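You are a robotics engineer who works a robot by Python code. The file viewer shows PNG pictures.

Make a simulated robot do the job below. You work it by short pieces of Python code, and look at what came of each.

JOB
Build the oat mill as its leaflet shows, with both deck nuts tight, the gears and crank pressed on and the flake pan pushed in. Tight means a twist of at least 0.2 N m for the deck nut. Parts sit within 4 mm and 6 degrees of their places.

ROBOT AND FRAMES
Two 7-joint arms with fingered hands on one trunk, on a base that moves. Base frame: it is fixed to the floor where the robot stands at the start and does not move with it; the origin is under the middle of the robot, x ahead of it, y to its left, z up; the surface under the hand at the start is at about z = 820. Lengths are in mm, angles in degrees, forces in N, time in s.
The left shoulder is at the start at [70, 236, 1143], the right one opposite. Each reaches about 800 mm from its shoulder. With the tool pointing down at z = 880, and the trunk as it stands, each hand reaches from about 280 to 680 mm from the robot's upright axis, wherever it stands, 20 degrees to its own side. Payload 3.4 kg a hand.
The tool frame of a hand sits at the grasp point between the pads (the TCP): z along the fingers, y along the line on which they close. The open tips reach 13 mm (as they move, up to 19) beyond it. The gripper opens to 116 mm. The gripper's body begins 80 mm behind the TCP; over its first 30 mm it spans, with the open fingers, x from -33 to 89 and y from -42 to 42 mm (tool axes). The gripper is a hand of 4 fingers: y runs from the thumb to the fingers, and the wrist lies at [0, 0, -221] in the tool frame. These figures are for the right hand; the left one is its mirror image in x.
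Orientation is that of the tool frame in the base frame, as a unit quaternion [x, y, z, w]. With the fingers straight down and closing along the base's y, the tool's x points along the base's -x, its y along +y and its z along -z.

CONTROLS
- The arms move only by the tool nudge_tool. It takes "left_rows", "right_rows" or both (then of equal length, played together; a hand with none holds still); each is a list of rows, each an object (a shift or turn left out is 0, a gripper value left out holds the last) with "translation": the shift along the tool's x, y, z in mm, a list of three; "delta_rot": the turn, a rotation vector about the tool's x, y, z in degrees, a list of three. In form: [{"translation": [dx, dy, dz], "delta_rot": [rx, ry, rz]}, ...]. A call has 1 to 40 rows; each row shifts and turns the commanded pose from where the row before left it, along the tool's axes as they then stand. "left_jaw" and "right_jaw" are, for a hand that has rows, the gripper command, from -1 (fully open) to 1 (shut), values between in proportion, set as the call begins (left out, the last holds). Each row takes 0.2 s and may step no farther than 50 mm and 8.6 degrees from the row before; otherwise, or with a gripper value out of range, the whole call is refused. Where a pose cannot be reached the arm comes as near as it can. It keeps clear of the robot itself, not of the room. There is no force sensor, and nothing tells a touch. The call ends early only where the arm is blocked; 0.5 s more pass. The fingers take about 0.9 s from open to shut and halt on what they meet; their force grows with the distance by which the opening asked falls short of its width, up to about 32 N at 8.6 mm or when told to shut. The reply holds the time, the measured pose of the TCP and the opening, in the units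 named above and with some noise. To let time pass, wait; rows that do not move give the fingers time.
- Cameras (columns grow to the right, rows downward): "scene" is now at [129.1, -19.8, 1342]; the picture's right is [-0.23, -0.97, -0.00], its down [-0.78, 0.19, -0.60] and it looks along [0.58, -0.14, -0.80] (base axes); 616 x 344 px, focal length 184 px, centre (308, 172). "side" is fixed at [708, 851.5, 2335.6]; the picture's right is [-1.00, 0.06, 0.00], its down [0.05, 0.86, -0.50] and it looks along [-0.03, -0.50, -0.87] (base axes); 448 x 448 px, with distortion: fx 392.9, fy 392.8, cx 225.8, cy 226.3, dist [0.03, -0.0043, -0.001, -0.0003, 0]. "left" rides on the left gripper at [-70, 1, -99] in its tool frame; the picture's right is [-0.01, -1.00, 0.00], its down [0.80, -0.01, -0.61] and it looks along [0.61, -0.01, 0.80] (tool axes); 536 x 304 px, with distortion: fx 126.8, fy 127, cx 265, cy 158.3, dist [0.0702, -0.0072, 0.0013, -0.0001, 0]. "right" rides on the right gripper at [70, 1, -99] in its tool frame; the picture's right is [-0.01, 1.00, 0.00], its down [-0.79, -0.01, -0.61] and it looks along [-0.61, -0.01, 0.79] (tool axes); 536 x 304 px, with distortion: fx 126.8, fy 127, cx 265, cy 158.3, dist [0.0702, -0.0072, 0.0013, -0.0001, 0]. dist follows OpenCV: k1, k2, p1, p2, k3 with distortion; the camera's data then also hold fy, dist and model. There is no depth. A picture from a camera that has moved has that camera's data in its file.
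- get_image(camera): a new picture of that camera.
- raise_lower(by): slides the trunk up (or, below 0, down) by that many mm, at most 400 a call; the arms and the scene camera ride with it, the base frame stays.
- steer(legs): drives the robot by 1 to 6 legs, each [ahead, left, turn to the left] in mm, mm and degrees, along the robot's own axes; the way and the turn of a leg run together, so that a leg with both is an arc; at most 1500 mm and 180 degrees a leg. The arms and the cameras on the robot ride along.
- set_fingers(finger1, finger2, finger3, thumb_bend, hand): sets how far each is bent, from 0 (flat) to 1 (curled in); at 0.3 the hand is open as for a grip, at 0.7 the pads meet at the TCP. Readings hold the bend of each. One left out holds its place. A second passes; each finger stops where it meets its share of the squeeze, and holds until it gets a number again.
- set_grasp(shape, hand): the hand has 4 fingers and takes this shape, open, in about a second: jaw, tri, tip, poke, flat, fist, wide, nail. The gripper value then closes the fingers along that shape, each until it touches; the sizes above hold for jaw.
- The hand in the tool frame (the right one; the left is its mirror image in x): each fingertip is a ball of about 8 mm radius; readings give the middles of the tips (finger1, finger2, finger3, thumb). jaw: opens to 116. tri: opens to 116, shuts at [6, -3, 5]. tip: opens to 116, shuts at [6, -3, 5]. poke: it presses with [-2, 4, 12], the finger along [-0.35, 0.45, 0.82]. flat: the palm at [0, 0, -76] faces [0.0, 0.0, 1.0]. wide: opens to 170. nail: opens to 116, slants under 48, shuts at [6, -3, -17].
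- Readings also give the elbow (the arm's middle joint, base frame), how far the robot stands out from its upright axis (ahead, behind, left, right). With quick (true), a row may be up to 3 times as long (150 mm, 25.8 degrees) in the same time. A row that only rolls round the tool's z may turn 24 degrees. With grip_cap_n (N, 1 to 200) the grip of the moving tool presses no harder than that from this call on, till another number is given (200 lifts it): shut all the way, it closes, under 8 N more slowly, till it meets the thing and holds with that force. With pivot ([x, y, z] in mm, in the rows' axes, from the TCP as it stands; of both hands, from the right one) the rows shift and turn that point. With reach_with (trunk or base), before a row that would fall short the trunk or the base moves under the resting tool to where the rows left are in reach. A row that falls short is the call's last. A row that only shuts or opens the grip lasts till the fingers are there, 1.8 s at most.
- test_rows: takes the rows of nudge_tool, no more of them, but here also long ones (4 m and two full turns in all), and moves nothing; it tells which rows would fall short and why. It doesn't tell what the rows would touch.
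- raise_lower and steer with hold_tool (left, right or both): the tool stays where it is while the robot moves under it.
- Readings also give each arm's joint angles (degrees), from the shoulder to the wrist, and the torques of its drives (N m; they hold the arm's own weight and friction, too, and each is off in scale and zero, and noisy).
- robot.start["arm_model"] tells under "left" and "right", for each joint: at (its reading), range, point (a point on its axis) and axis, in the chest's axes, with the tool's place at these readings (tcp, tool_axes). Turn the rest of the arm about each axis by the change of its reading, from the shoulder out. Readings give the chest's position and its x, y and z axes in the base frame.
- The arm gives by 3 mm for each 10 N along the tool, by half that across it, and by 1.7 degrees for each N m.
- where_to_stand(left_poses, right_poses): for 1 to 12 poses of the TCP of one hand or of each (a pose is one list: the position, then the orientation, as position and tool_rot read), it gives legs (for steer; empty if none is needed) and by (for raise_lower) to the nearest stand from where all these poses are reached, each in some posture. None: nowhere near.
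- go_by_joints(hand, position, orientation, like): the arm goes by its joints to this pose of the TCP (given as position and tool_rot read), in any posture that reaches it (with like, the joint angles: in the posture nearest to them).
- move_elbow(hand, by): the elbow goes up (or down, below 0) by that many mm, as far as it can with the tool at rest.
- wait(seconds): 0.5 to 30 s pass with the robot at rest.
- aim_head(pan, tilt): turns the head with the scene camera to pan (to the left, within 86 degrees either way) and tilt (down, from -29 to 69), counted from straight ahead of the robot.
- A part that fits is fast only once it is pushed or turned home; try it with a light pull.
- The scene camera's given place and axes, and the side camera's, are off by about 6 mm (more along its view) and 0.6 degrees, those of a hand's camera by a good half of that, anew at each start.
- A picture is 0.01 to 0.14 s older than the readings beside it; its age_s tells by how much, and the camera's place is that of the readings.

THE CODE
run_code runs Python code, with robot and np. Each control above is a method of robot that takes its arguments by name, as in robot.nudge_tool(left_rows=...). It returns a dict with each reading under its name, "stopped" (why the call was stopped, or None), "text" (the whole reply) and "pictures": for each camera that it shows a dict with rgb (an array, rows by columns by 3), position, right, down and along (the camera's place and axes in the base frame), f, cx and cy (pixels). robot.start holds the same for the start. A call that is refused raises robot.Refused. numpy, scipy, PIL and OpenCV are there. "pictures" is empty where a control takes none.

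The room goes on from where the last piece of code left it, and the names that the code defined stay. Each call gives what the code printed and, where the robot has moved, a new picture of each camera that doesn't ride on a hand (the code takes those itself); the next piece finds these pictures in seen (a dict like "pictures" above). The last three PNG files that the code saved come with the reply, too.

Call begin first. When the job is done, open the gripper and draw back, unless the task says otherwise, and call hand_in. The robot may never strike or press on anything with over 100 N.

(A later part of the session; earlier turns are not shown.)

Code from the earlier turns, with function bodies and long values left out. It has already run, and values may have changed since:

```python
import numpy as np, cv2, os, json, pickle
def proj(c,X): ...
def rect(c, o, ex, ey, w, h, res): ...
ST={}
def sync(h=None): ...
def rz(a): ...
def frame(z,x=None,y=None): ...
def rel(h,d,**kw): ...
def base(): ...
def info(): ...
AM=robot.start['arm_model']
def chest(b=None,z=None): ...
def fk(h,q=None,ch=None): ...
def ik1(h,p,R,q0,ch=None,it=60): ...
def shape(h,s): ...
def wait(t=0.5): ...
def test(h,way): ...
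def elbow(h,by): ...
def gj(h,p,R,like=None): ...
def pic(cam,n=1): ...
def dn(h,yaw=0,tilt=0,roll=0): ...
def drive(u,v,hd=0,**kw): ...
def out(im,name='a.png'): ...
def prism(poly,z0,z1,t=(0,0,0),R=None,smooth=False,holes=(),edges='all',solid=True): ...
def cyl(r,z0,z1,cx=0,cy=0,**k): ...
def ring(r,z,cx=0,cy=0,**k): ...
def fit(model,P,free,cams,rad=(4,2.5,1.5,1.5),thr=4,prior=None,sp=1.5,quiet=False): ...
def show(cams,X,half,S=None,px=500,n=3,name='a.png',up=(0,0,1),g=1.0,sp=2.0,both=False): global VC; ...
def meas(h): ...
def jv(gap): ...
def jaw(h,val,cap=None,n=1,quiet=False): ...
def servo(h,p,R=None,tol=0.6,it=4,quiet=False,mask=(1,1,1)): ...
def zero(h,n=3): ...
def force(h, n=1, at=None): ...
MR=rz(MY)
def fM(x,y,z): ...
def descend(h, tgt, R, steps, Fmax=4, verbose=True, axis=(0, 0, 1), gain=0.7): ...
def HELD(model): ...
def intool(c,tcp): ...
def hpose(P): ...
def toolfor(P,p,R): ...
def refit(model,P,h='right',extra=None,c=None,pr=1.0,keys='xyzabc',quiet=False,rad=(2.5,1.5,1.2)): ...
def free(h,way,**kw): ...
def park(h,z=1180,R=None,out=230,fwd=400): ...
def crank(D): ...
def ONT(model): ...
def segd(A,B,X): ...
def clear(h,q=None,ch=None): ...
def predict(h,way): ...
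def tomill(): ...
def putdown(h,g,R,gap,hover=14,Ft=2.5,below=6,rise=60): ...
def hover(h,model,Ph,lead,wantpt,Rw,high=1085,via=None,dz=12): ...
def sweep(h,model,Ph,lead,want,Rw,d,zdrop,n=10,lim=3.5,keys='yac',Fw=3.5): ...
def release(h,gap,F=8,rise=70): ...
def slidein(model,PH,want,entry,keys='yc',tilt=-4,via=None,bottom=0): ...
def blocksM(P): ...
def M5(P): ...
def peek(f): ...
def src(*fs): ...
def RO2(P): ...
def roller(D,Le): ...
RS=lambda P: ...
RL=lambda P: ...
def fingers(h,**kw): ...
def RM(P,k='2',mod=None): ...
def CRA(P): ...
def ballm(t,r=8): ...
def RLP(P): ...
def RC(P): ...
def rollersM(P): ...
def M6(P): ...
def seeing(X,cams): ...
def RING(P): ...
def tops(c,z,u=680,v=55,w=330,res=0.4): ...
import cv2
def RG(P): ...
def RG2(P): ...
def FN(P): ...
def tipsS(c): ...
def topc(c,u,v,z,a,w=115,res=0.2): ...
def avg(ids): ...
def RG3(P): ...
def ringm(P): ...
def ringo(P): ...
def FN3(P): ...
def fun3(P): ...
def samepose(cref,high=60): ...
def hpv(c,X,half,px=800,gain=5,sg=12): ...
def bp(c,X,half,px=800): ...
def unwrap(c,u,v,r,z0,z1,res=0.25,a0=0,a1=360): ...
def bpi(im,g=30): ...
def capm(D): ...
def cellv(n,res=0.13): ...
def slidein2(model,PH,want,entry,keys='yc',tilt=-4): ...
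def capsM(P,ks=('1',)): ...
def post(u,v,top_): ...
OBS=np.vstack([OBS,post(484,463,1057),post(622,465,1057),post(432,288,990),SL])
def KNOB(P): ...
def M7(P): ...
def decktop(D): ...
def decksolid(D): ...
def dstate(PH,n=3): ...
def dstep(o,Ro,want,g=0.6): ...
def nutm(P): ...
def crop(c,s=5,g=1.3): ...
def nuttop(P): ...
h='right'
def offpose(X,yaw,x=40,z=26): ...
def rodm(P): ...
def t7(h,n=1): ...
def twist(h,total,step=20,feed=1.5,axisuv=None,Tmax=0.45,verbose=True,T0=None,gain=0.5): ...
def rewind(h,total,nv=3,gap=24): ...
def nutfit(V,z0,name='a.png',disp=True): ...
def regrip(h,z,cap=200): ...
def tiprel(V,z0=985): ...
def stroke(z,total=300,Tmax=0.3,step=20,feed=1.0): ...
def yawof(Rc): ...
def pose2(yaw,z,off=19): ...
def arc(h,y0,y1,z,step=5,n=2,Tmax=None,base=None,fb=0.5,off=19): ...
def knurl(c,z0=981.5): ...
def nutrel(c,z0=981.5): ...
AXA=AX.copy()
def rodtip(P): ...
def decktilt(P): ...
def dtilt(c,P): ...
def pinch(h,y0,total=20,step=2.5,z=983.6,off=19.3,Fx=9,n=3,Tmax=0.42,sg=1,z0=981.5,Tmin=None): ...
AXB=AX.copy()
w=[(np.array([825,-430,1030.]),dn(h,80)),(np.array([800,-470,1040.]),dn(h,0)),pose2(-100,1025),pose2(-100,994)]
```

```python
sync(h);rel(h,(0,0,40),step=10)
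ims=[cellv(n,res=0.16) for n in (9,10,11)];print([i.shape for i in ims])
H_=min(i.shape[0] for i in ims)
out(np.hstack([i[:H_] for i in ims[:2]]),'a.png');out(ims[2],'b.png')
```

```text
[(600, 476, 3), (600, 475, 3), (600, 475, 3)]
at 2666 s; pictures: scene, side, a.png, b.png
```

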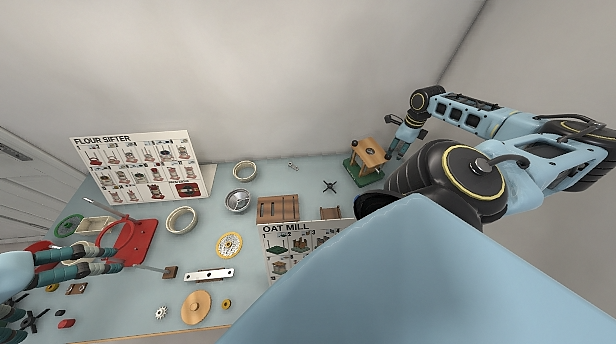

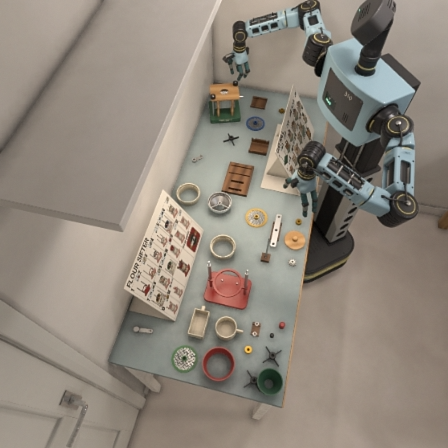

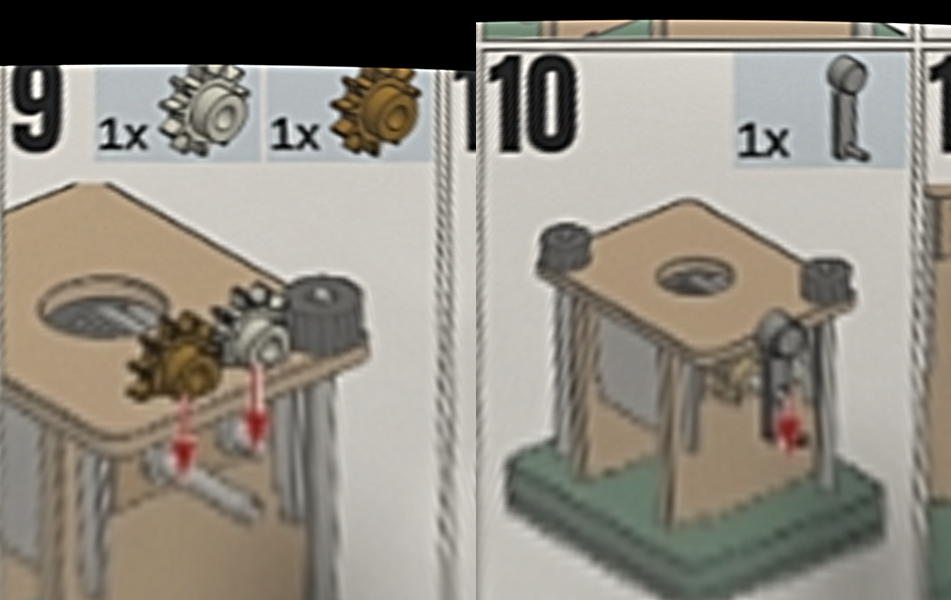

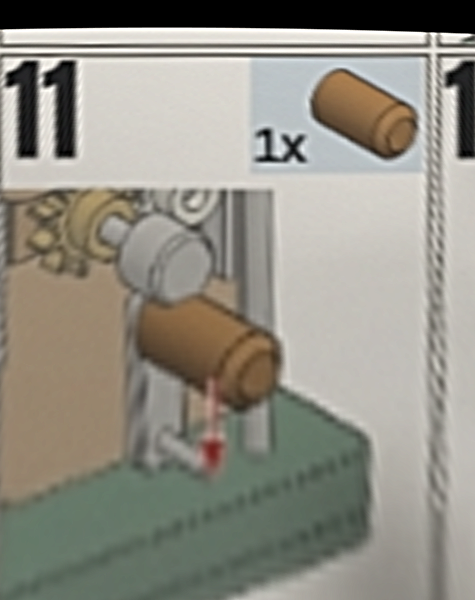

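```python
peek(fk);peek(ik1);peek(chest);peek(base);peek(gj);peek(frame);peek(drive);print(chest(),base())
import dis,io,contextlib
s=io.StringIO()
with contextlib.redirect_stdout(s): dis.dis(fk)
print(s.getvalue()[:1500])
print(OBS.min(0),OBS.max(0))
```

```text
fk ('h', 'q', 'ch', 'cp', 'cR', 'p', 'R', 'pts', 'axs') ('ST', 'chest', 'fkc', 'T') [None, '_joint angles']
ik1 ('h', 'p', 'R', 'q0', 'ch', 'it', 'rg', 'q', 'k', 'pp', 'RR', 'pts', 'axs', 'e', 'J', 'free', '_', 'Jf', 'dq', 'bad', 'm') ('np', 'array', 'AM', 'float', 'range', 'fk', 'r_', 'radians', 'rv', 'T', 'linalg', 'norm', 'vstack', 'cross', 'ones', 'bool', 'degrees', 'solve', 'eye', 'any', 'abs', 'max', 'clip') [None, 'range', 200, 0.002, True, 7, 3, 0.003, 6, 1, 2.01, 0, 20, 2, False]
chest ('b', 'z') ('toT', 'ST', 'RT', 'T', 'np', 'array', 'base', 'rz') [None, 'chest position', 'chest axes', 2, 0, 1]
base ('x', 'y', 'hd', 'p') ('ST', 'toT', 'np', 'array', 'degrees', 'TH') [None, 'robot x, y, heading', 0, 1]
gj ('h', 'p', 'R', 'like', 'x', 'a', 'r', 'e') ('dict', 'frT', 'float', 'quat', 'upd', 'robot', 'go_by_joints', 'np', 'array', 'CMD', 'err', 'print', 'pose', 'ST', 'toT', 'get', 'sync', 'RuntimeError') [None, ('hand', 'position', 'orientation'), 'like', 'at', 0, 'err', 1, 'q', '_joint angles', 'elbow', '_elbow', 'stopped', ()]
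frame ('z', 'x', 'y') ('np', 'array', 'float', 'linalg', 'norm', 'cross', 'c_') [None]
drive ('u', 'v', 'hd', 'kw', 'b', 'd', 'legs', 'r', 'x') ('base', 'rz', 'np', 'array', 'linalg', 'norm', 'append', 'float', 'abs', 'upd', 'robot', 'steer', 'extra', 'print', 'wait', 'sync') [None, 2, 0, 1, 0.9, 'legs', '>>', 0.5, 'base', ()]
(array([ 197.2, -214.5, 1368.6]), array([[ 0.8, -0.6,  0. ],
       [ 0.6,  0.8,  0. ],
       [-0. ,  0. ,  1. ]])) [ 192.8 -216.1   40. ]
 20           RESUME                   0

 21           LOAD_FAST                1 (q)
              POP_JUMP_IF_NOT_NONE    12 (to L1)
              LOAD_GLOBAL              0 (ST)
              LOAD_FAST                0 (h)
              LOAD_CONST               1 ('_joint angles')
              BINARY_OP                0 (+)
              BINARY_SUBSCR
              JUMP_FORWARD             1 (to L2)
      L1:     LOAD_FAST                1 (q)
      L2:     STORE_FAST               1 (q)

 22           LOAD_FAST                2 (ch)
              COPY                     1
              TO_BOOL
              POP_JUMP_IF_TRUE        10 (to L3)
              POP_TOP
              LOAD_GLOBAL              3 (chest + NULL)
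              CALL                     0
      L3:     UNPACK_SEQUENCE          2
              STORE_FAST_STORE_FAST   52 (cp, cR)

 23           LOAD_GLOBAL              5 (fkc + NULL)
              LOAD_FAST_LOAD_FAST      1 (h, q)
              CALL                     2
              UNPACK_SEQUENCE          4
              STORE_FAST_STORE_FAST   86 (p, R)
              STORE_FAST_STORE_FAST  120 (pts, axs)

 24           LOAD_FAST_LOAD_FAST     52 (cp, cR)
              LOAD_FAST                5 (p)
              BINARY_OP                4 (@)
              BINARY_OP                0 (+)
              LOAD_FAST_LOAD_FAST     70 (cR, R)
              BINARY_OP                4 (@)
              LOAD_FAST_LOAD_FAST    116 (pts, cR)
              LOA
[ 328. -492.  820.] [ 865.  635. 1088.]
at 2666 s; pictures: none, as the robot has not moved
```

```python
YM=MR[:,1].copy();XM=MR[:,0].copy();ZZ=np.array([0,0,1.])
RH=frame(YM,x=ZZ);print(RH)
RG=np.array(AM['right']['range'])
rng=np.random.default_rng(0)
def sols(h,p,R,ch,n=14):
    o=[]
    for i in range(n):
        q0=RG[:,0]+(RG[:,1]-RG[:,0])*rng.uniform(0.15,0.85,7);q,ok=ik1(h,p,R,q0,ch,it=40)
        if ok: o.append(q)
    return o
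def marg(q): return float(np.min(np.minimum(q-RG[:,0],RG[:,1]-q)))
import time;t0=time.time()
pH=np.array(fM(0,-80,68));res=[]
for b in [(197,-216,40),(120,-250,20),(60,-300,10),(60,-340,0),(0,-250,0),(20,-150,0),(100,-330,15),(0,-330,0)]:
  for z in (1370,1270,1170):
    ch=chest(b,z);S=sols('right',pH,RH,ch,10);best=None
    for q in S:
        c=clear('right',q,ch);sc=min(min(c['up'],c['el'],c['fore'],c['wall'])/3,marg(q))
        if best is None or sc>best[0]: best=(sc,q,c,fk('right',q,ch)[2][3])
    if best: print(b,z,'sc %.0f'%best[0],best[1].round(0),best[2],best[3].round(0))
print(time.time()-t0)
```

```text
[[ 0.   0.3  0.9]
 [ 0.  -0.9  0.3]
 [ 1.   0.   0. ]]
(197, -216, 40) 1370 sc 13 [   5.   60. -112.   60.  123.  102.   97.] {'up': 93, 'el': 78, 'fore': 42, 'hand': 112, 'cam': 174, 'wall': 77} [ 546. -523. 1213.]
(197, -216, 40) 1270 sc 14 [ 155.   96.  106.   91.  -71. -101.  -93.] {'up': 97, 'el': 105, 'fore': 68, 'hand': 112, 'cam': 174, 'wall': 77} [ 560. -569. 1219.]
(197, -216, 40) 1170 sc 4 [-62.   2.  53. 112. -12.  33. 146.] {'up': 56, 'el': 106, 'fore': 29, 'hand': 112, 'cam': 174, 'wall': 77} [ 242. -528. 1028.]
(120, -250, 20) 1370 sc 13 [  -8.   36.  -15.   54. -151.  -46.  -77.] {'up': 140, 'el': 124, 'fore': 58, 'hand': 112, 'cam': 173, 'wall': 59} [ 313. -595. 1144.]
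(120, -250, 20) 1270 sc 9 [-27.  36.   9.  87.  19.  25. 109.] {'up': 167, 'el': 155, 'fore': 70, 'hand': 112, 'cam': 173, 'wall': 28} [ 251. -625. 1061.]
(120, -250, 20) 1170 sc 12 [-22.  13.  34. 107. 103. -26.  11.] {'up': 99, 'el': 83, 'fore': 35, 'hand': 112, 'cam': 174, 'wall': 77} [ 218. -547.  918.]
(60, -300, 10) 1370 sc 17 [ 29.  22. -49.  21.  35.  49. 106.] {'up': 127, 'el': 111, 'fore': 50, 'hand': 111, 'cam': 173, 'wall': 77} [ 322. -576. 1151.]
(60, -300, 10) 1270 sc 2 [   6.   32.  -17.   71. -161.  -20.  -75.] {'up': 181, 'el': 165, 'fore': 77, 'hand': 112, 'cam': 174, 'wall': 7} [ 243. -646. 1039.]
(60, -300, 10) 1170 sc 4 [  8.  -3.  27.  93.  73. -37.  14.] {'up': 73, 'el': 58, 'fore': 12, 'hand': 112, 'cam': 173, 'wall': 77} [ 227. -506.  903.]
(60, -340, 0) 1270 sc 17 [ 16.  -1.   6.  61. -65.  27. 149.] {'up': 141, 'el': 125, 'fore': 50, 'hand': 112, 'cam': 174, 'wall': 77} [ 231. -573. 1016.]
(60, -340, 0) 1170 sc 16 [ 12.  -1.   4.  84.  73. -24.  17.] {'up': 109, 'el': 93, 'fore': 49, 'hand': 112, 'cam': 174, 'wall': 77} [ 214. -575.  910.]
(0, -250, 0) 1170 sc 10 [ 29.  10.   7.  60.  97. -29.  -1.] {'up': 106, 'el': 91, 'fore': 31, 'hand': 112, 'cam': 174, 'wall': 77} [ 221. -537.  949.]
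(20, -150, 0) 1170 sc 17 [ 53.  50. -77.  53.  47.  31. 120.] {'up': 146, 'el': 131, 'fore': 51, 'hand': 112, 'cam': 173, 'wall': 77} [ 248. -577. 1058.]
(100, -330, 15) 1370 sc 10 [  7.  -2.  35.  53. -60.  46. 133.] {'up': 121, 'el': 106, 'fore': 31, 'hand': 112, 'cam': 174, 'wall': 77} [ 284. -532. 1102.]
(100, -330, 15) 1270 sc 19 [ -9.  10.  14.  86. -49.  21. 149.] {'up': 148, 'el': 132, 'fore': 58, 'hand': 112, 'cam': 174, 'wall': 60} [ 225. -594. 1001.]
(100, -330, 15) 1170 sc 6 [ -14.   18.   12.  107. -102.   12. -147.] {'up': 146, 'el': 130, 'fore': 75, 'hand': 112, 'cam': 174, 'wall': 19} [ 216. -634.  913.]
(0, -330, 0) 1270 sc 20 [ 38.   8. -19.  28. -15.  30. 121.] {'up': 155, 'el': 139, 'fore': 59, 'hand': 112, 'cam': 173, 'wall': 59} [ 256. -595. 1073.]
(0, -330, 0) 1170 sc -1 [ 31.  22. -30.  65. -14.   6. 137.] {'up': 174, 'el': 158, 'fore': 82, 'hand': 112, 'cam': 174, 'wall': -2} [ 223. -656.  964.]
3.609375
at 2666 s; pictures: none, as the robot has not moved
```

```python
sync(h);free(h,[(np.array([770,-500,1070.]),dn(h,-50)),(np.array([740,-380,1120.]),dn(h,0))])
park('right',1200);drive(60,-150,40);drive(35,-130,0);info()
w=[(np.array([480,-540,1170.]),dn(h,-30)),(np.array([500,-595,1120.]),dn(h,-70)),(np.array([520,-600,1080.]),dn(h,-161)),(np.array([510,-590,950.]),dn(h,-161))]
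predict(h,w);print(test(h,w))
```

```text
base [  64.5 -149.    40.3]
base [  35.1 -131.7    1.1]
base [  35.1 -131.7    1.1] chest z 1363.4 travel [-870.0, 70.0] t 2678.9
left [ 432.6   98.6 1199.9] z [-0.004, -0.003, -1.0] x [1.0, 0.013, -0.004] elbow [ 251.9  330.7 1327.6] q [71.7, 59.0, -58.6, 121.2, 90.0, -108.0, -30.7] gap 116.2 jaw
right [ 438.8 -353.5 1202. ] z [0.002, 0.002, -1.0] x [-1.0, -0.021, -0.002] elbow [ 255.1 -599.6 1396.8] q [103.0, 64.2, -93.0, 121.9, 99.4, -94.2, -32.0] gap 38.0 jaw
predict True [  77.   66. -108.   74.   93.  -59.   80.] {'up': 289, 'el': 274, 'fore': 89, 'hand': 57, 'cam': 115, 'wall': 24}
every row is in reach
True
at 2679 s; pictures: scene, side
```

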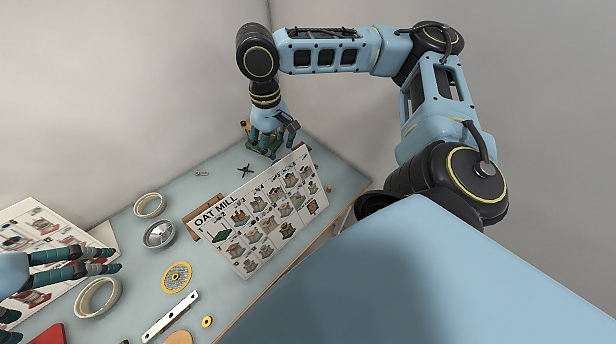

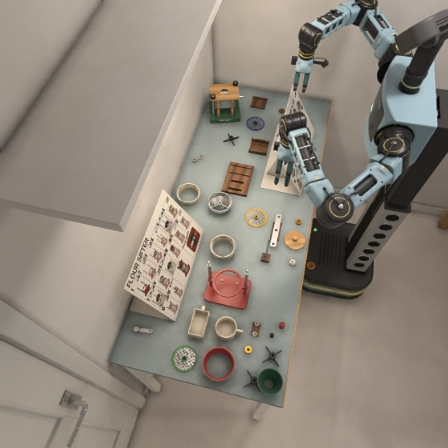

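```python
elbow(h,-70);sync(h);predict(h,w)
for x in w:
    free(h,[x],jaw=jv(60));cl=clear(h);print(ST['right_joint angles'],cl)
    if min(cl.values())<12: raise RuntimeError('close')
G1=[pic(h,3)]
for p_ in ([490,-588,875.],[545,-575,862.]):
    free(h,[(np.array(p_),dn(h,-161))],step=20);G1.append(pic(h,3));print(clear(h))
show(G1,[507,-583,828],28,S=None,px=600,n=3,name='a.png',g=1.3)
```

```text
elbow [ 270.3 -587.  1328. ] q [70.2, 60.2, -57.2, 122.0, 89.8, -108.0, -30.9] pos [ 438.9 -354.2 1202.2]
predict True [ 46.  65. -64.  73.  77. -71.  78.] {'up': 274, 'el': 259, 'fore': 89, 'hand': 57, 'cam': 115, 'wall': 26}
[62.2, 79.2, -54.4, 102.6, 86.8, -99.0, -37.3] {'up': 351, 'el': 336, 'fore': 262, 'hand': 128, 'cam': 178, 'wall': 24}
[56.8, 77.4, -55.9, 90.5, 82.9, -91.5, -7.8] {'up': 340, 'el': 325, 'fore': 227, 'hand': 107, 'cam': 118, 'wall': 27}
[54.6, 71.0, -56.4, 81.7, 79.2, -88.4, 79.8] {'up': 308, 'el': 293, 'fore': 195, 'hand': 90, 'cam': 154, 'wall': 38}
[45.5, 65.3, -63.8, 74.5, 76.7, -70.8, 79.5] {'up': 277, 'el': 262, 'fore': 88, 'hand': 55, 'cam': 113, 'wall': 51}
{'up': 257, 'el': 241, 'fore': 49, 'hand': 45, 'cam': 124, 'wall': 65}
{'up': 188, 'el': 172, 'fore': 35, 'hand': 62, 'cam': 171, 'wall': 98}
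at 2691 s; pictures: scene, side, a.png
```

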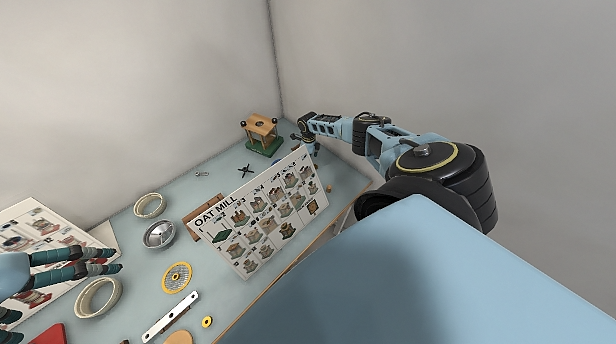

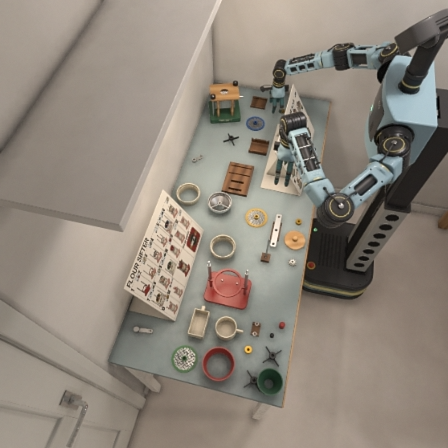

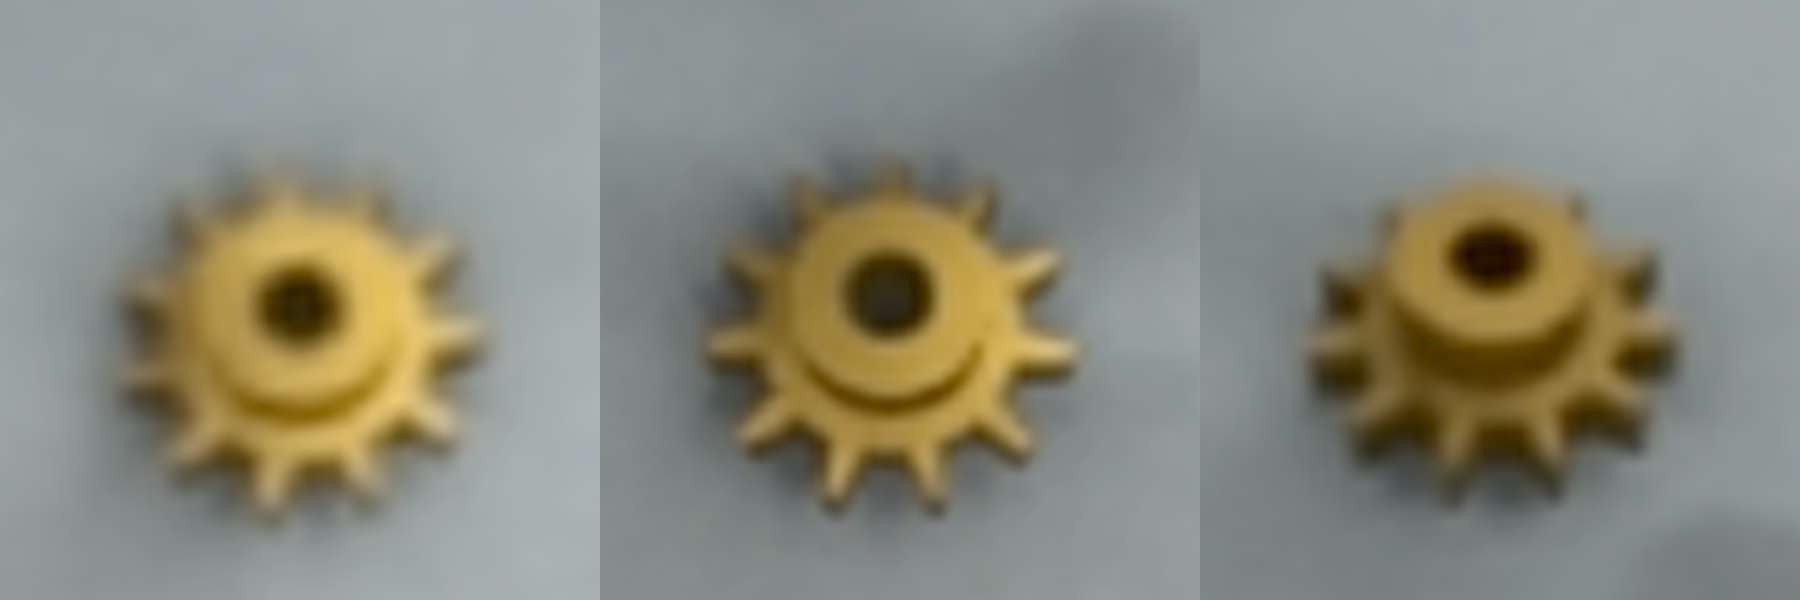

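```python
def gearpoly(P):
    pts=[];N=int(P['N'])
    for k in range(N):
        a=2*np.pi*k/N;c,s=np.cos(a),np.sin(a)
        for r,w in ((P['r0'],-P['w0']),(P['r1'],-P['w1']),(P['r1'],P['w1']),(P['r0'],P['w0'])): pts.append((r*c-w*s,r*s+w*c))
    return np.array(pts)
def gearm(P): return [prism(gearpoly(P),0,P['t']),cyl(P['rh'],P['t'],P['H']),ring(P['rb'],P['H'])]
GEAR=ONT(gearm)
c=G1[1];
PG=dict(u=507,v=-583,z=820.6,yaw=0,N=11,r0=11.5,r1=17.5,w0=2.0,w1=0.8,t=7,rh=9.2,H=14,rb=4.2)
def phase(c,ctr,z,r=15,N=11):
    th=np.radians(np.arange(0,360,1.0));g=c['rgb'].astype(np.float32);g=np.ascontiguousarray(g[...,0]-g[...,2])
    X=np.c_[ctr[0]+r*np.cos(th),ctr[1]+r*np.sin(th),np.full_like(th,z)];uv=np.array(proj(c,X))[:,:2].astype(np.float32)
    s=cv2.remap(g,uv[:,0][None],uv[:,1][None],cv2.INTER_CUBIC)[0];zz=(s*np.exp(1j*N*th)).mean();return np.degrees(np.angle(zz))/N,abs(zz)
hub=ONT(lambda P:[ring(P['rh'],P['H']),ring(P['rb'],P['H'])])
PG=fit(hub,PG,['u','v','H','rh','rb'],G1,rad=(3,2,1.2),sp=1.0)
print([(N,phase(c,(PG['u'],PG['v']),826,15,N)) for N in (10,11,12,13)])
PG['yaw']=phase(c,(PG['u'],PG['v']),826)[0]
PG=fit(GEAR,PG,['u','v','yaw','H','rh','rb','t','r0','r1','w0'],G1,rad=(1.5,1.2,1.0),sp=1.0)
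show(G1,[507,-583,828],28,S=GEAR(PG),px=600,n=3,name='a.png',g=1.3)
```

```text
fit u=510.0(0.3) v=-582.9(0.2) H=17.0(0.7) rh=8.8(0.2) rb=3.9(0.1) n 280 med 0.11
[(10, (np.float64(-3.0622601589696896), np.float64(7.580542580220826))), (11, (np.float64(1.0497057087217565), np.float64(13.57010856244647))), (12, (np.float64(-12.922711026676803), np.float64(3.359185764399185))), (13, (np.float64(-5.403972253306279), np.float64(0.9485443627602276)))]
fit u=509.8(0.2) v=-583.0(0.1) yaw=0.7(0.4) H=16.7(0.4) rh=8.9(0.1) rb=3.9(0.1) t=8.4(0.5) r0=12.0(0.2) r1=17.5(0.2) w0=1.5(0.2) n 1348 med 0.13
at 2691 s; pictures: a.png
```

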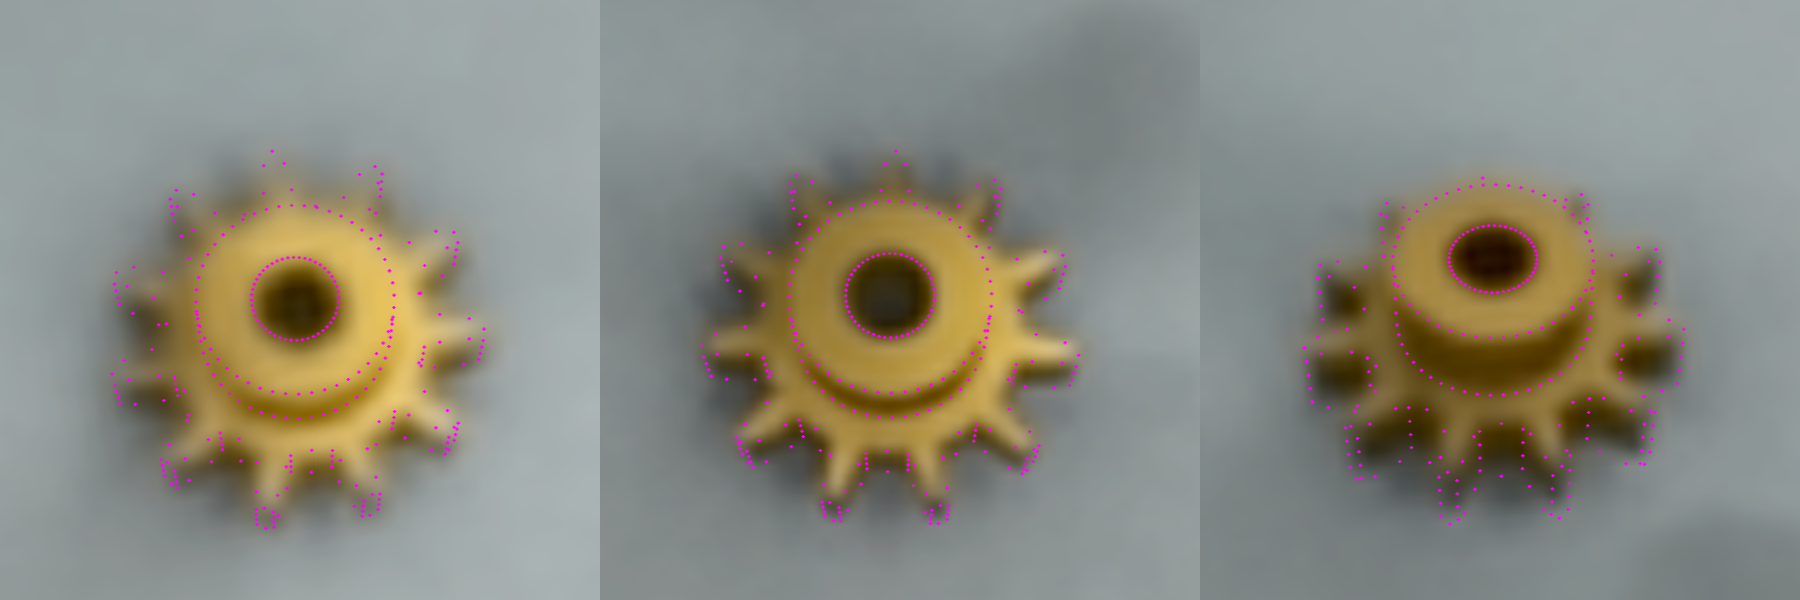

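```python
free(h,[(np.array([540,-590,905.]),dn(h,-161))],step=20)
jaw(h,jv(20),n=3);cj=pic(h,3)
shape(h,'nail');jaw(h,jv(20),n=3);cn=pic(h,3)
def fplane(c,x=19):
    ct=intool(c,c['tcp']);res=0.2;im=rect(ct,np.array([x,-100,-80.]),np.array([0,1.,0]),np.array([0,0,1.]),200,105,res).copy()
    for y in range(-100,101,10):
        for z in range(-80,26,10):
            cv2.drawMarker(im,(int((y+100)/res),int((z+80)/res)),(255,255,0),cv2.MARKER_CROSS,7 if y and z else 14,1)
    return im
out(np.vstack([fplane(cj),fplane(cn)]),'a.png')
```

```text
right jaw 0.66 gap 19.4 tips [[18.9, 16.6, 2.7], [-19.1, 17.7, 4.4], [-19.5, -16.9, 3.7], [19.2, -18.3, 5.5]]
right jaw 0.66 gap 19.9 tips [[19.0, 17.1, -18.4], [-18.6, 17.8, -17.8], [-19.0, -18.3, -18.6], [18.5, -18.7, -17.0]]
at 2697 s; pictures: scene, side, a.png
```

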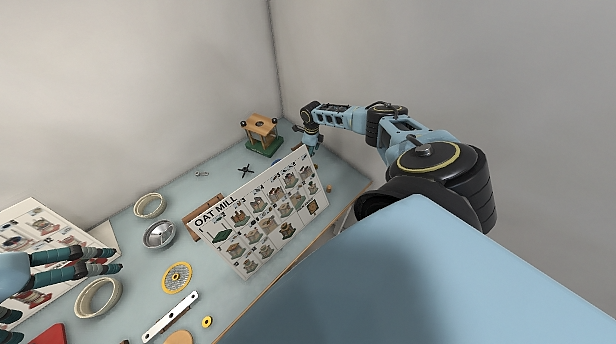

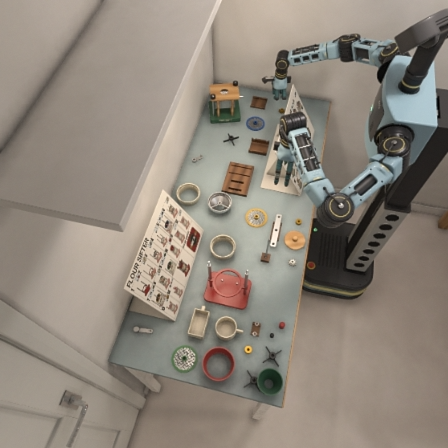

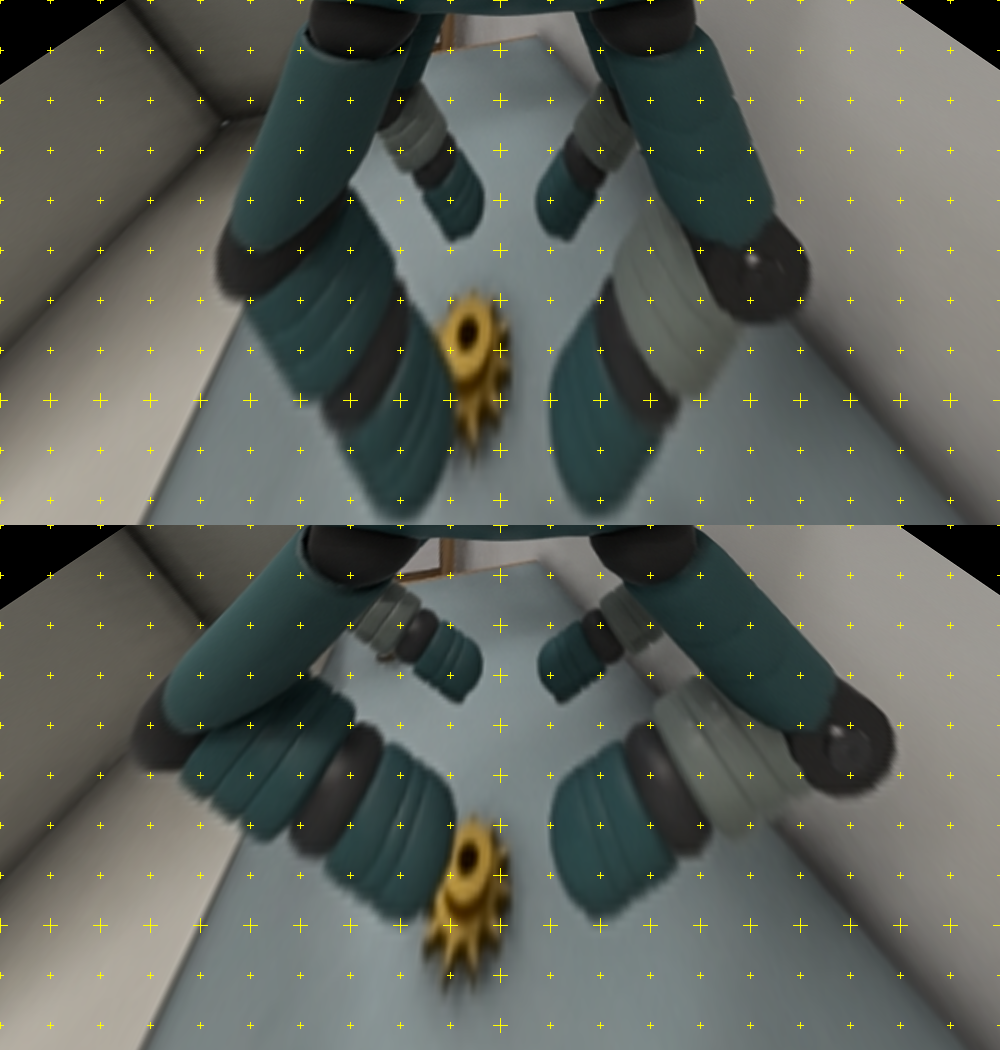

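```python
shape(h,'jaw');jaw(h,jv(23),cap=200,n=3)
R=dn(h,-154.8);off=np.array([19,0,0.])
g=np.array([PG['u'],PG['v'],840.0])-R@off
free(h,[(g+[0,0,35],R)],step=15);servo(h,g+[0,0,22],R,tol=0.7);zero(h)
c=pic(h,3);P3=fit(GEAR,PG,['u','v','yaw'],[c],rad=(2,1.2,1.0),sp=1.0);g[:2]=(np.array([P3['u'],P3['v'],0])-R@off)[:2]
ok=descend(h,g,R,[14,8,4,2,1,0,-1],Fmax=4.5,gain=0.6);print(clear(h))
def grel(c,P):
    Q=fit(GEAR,P,['u','v','yaw'],[c],rad=(2,1.2,1.0),sp=1.0,quiet=True);p,R=c['tcp'];return R.T@(np.array([Q['u'],Q['v'],Q['z']])-p),Q
c=pic(h,3);print(grel(c,P3)[0]);out(crop(c,8),'a.png')
```

```text
right jaw 0.6 gap 22.0 tips [[19.0, 20.4, 4.2], [-19.2, 18.8, 5.0], [-19.5, -19.6, 4.7], [18.6, -19.3, 5.2]]
servo right [ 491.9 -590.8  860.9] e [ 0.7 -0.2  1.1] [-0.2  0.2  0.3] n 4
fit u=509.8(0.1) v=-584.0(0.1) yaw=0.8(0.5) n 431 med 0.12
 s 14 e [ 0.2  2.7 13.3] F [ 0.1 -0.1  0.3]
 s 8 e [-0.5  1.   8.2] F [ 0.2 -0.1 -0.4]
 s 4 e [ 0.6 -0.3  4.7] F [0.  0.2 0.5]
 s 2 e [-0.4 -0.4  0.8] F [-0.3 -0.3  1.4]
 s 1 e [-0.5  0.3  1.2] F [-0.  -0.2 -0.6]
 s 0 e [1.  0.1 2. ] F [-0.1  0.4  1.3]
 s -1 e [ 0.7 -0.6 -0.8] F [0.7 0.3 4.6]
 force stop [0.7 0.3 4.6]
{'up': 230, 'el': 214, 'fore': 53, 'hand': 56, 'cam': 139, 'wall': 82}
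[19.3 -1.3 18.7]
at 2710 s; pictures: scene, side, a.png
```

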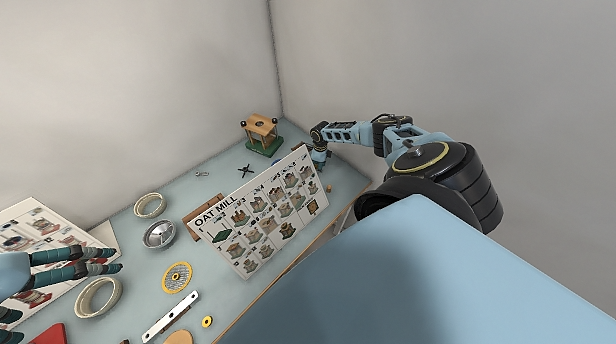

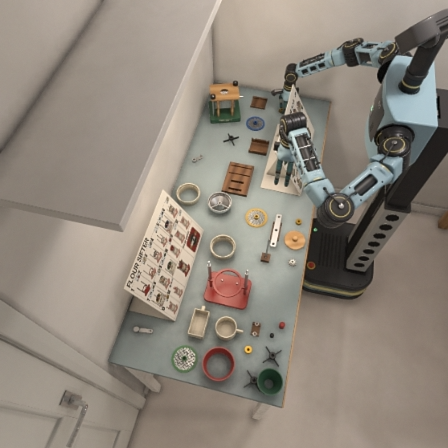

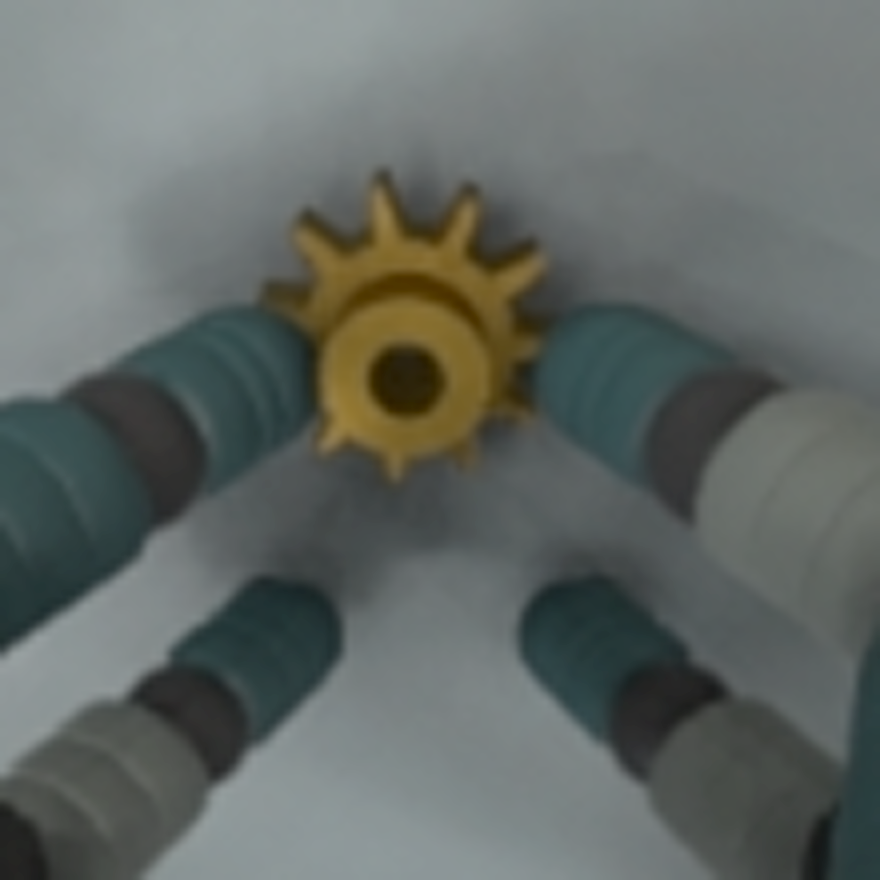

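```python
rel(h,(0,0,2.0),step=2);rel(h,R@np.array([0,-1.3,0]),step=2);c=pic(h,2);r,Q=grel(c,P3);print(r)
rel(h,R@np.array([0.7*(r[0]-19),0.7*r[1],0])+[0,0,-1.8],step=2);c=pic(h,2);print(grel(c,P3)[0],force(h))
jaw(h,1,cap=7,n=4);print(force(h),meas(h)[0]);ca=pic(h,2)
jaw(h,1,cap=20,n=3);print(force(h),meas(h)[0]);cb=pic(h,2)
m=meas(h);descend(h,m[0],R,[2,5,12],Fmax=9);cc=pic(h,3)
out(np.hstack([crop(c_,6) for c_ in (ca,cb,cc)]),'a.png')
```

```text
[19.8 -0.8 19.3]
[19.2 -0.3 19.1] [-0.2 -0.5  3.7]
right jaw 1 gap 8.7 tips [[19.6, 19.5, 3.5], [-19.0, 6.2, 3.5], [-18.7, -5.8, 3.6], [18.5, -15.0, 4.7]]
[-0.8  1.6  5.7] [ 492.7 -590.   840.4]
right jaw 1 gap 8.7 tips [[19.6, 19.5, 3.5], [-19.2, 5.0, 2.9], [-18.4, -5.0, 3.8], [18.5, -15.0, 4.7]]
[-0.6  1.6  4.8] [ 492.7 -589.9  840.3]
 s 2 e [ 0.3 -0.3  0.1] F [0.3 0.9 2.8]
 s 5 e [-0.4 -1.6  3.5] F [ 0.4 -0.2 -2.1]
 s 12 e [-0.8  0.1 13. ] F [ 0.4 -0.1 -1.8]
at 2717 s; pictures: scene, side, a.png
```

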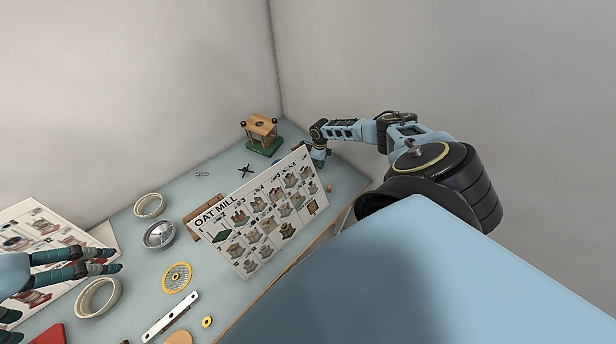

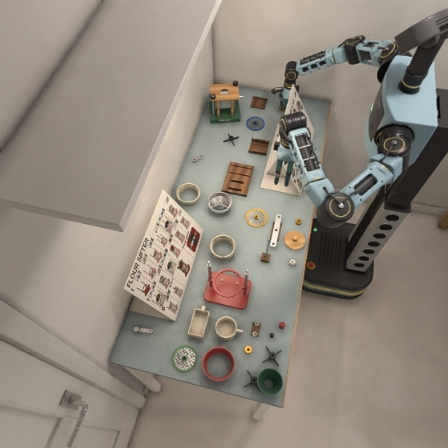

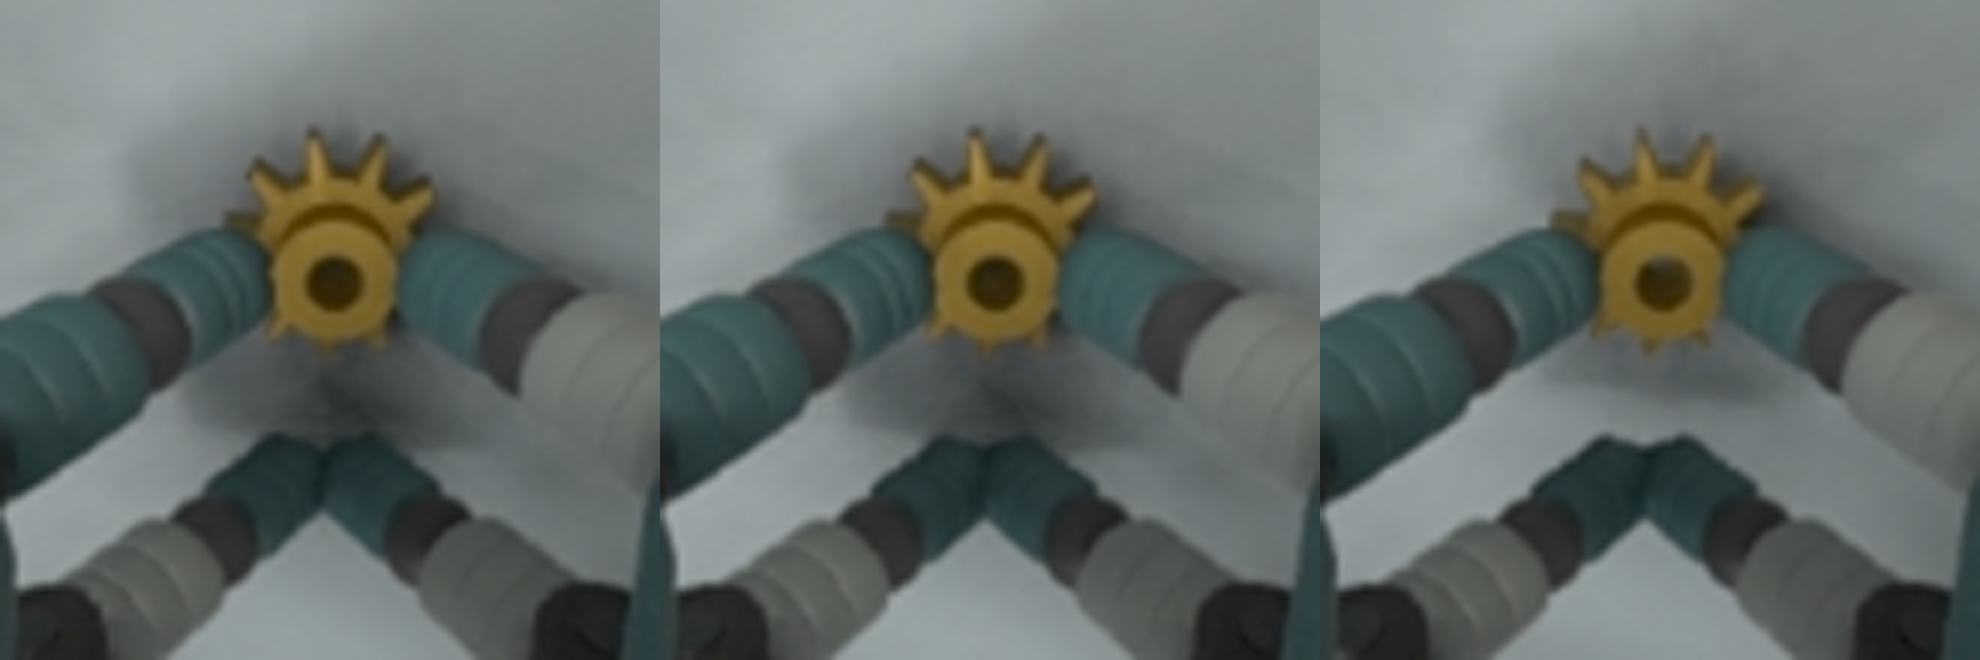

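```python
GEARH=HELD(gearm)
rel(h,(0,0,40),step=10);wait(1.5);print(ST['right_fingertips'])
c=pic(h,4)
Rg=R.T@rz(P3['yaw'])
PGH=dict(PG);PGH.update(x=19.2,y=0.5,z=19.5,a=0,b=0,c=0,R0=Rg)
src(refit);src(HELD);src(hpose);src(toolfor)
PGH=refit(GEARH,PGH,c=c,pr=3.0)
show([intool(c,c['tcp'])],[19,0,12],26,S=GEARH(PGH),px=700,n=1,name='a.png',up=(1,0,0),g=1.3,both=True,sp=1.0)
```

```text
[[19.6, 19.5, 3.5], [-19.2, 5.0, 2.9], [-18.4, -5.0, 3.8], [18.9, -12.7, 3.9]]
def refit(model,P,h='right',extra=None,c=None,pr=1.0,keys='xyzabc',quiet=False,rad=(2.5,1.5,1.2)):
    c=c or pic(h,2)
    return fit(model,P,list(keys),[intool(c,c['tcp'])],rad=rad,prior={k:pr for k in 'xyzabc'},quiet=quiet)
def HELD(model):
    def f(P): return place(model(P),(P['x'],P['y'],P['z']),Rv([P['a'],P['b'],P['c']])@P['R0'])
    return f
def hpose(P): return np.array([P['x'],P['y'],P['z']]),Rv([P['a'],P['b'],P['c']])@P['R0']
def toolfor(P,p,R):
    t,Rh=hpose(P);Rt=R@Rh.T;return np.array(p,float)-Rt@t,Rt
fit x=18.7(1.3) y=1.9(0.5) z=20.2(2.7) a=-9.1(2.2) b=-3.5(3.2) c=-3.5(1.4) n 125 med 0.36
at 2719 s; pictures: scene, side, a.png
```

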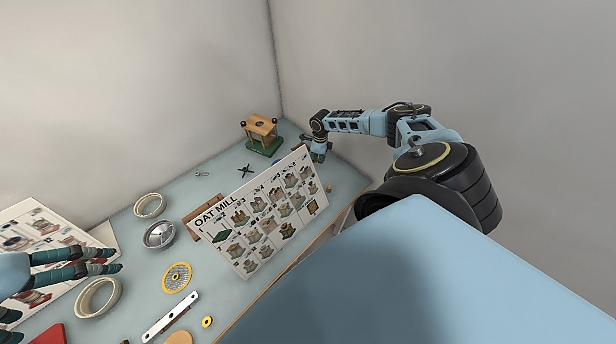

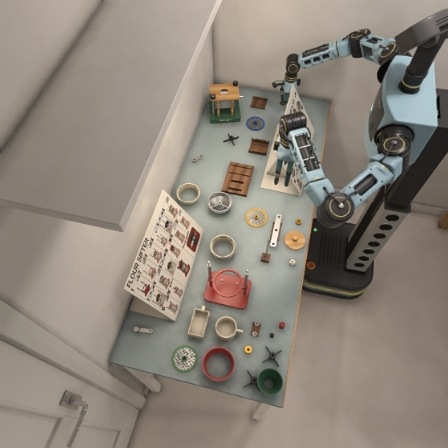

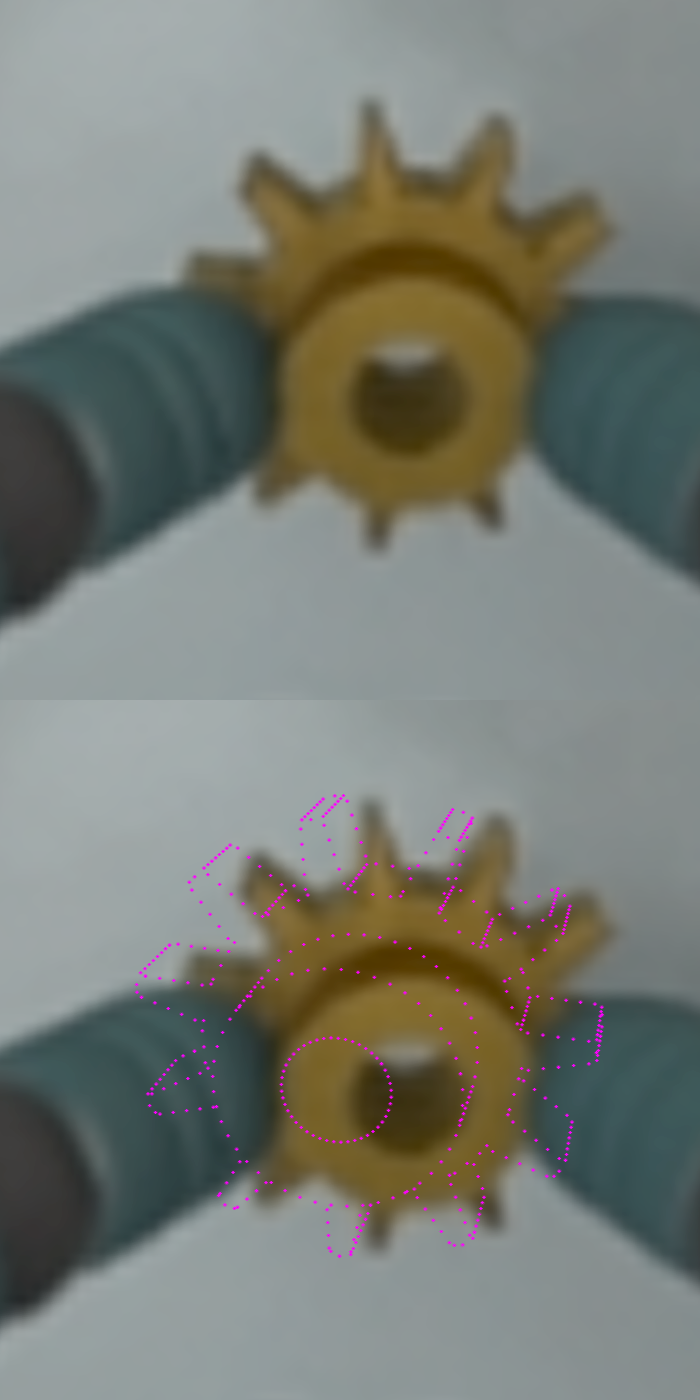

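```python
PGH.update(x=19.2,y=3.8,z=19.5,a=0,b=0,c=0)
PGH=refit(GEARH,PGH,c=c,pr=3.0,rad=(1.5,1.2,1.0))
wait(3);c2=pic(h,4);P_=refit(GEARH,PGH,c=c2,pr=3.0,rad=(1.5,1.2,1.0));print(ST['right_fingertips'])
show([intool(c,c['tcp']),intool(c2,c2['tcp'])],[19,3,12],26,S=GEARH(PGH),px=700,n=2,name='a.png',up=(1,0,0),g=1.3,sp=1.0)
```

```text
fit x=18.8(0.4) y=3.9(0.2) z=19.9(1.1) a=1.5(1.0) b=-1.0(1.3) c=-0.6(0.6) n 233 med 0.14
fit x=18.8(0.4) y=3.9(0.2) z=19.9(1.1) a=1.6(0.9) b=-1.1(1.1) c=-0.6(0.6) n 232 med 0.14
[[19.6, 19.5, 3.5], [-19.2, 5.0, 2.9], [-18.4, -5.0, 3.8], [18.9, -12.7, 3.9]]
at 2722 s; pictures: scene, side, a.png
```

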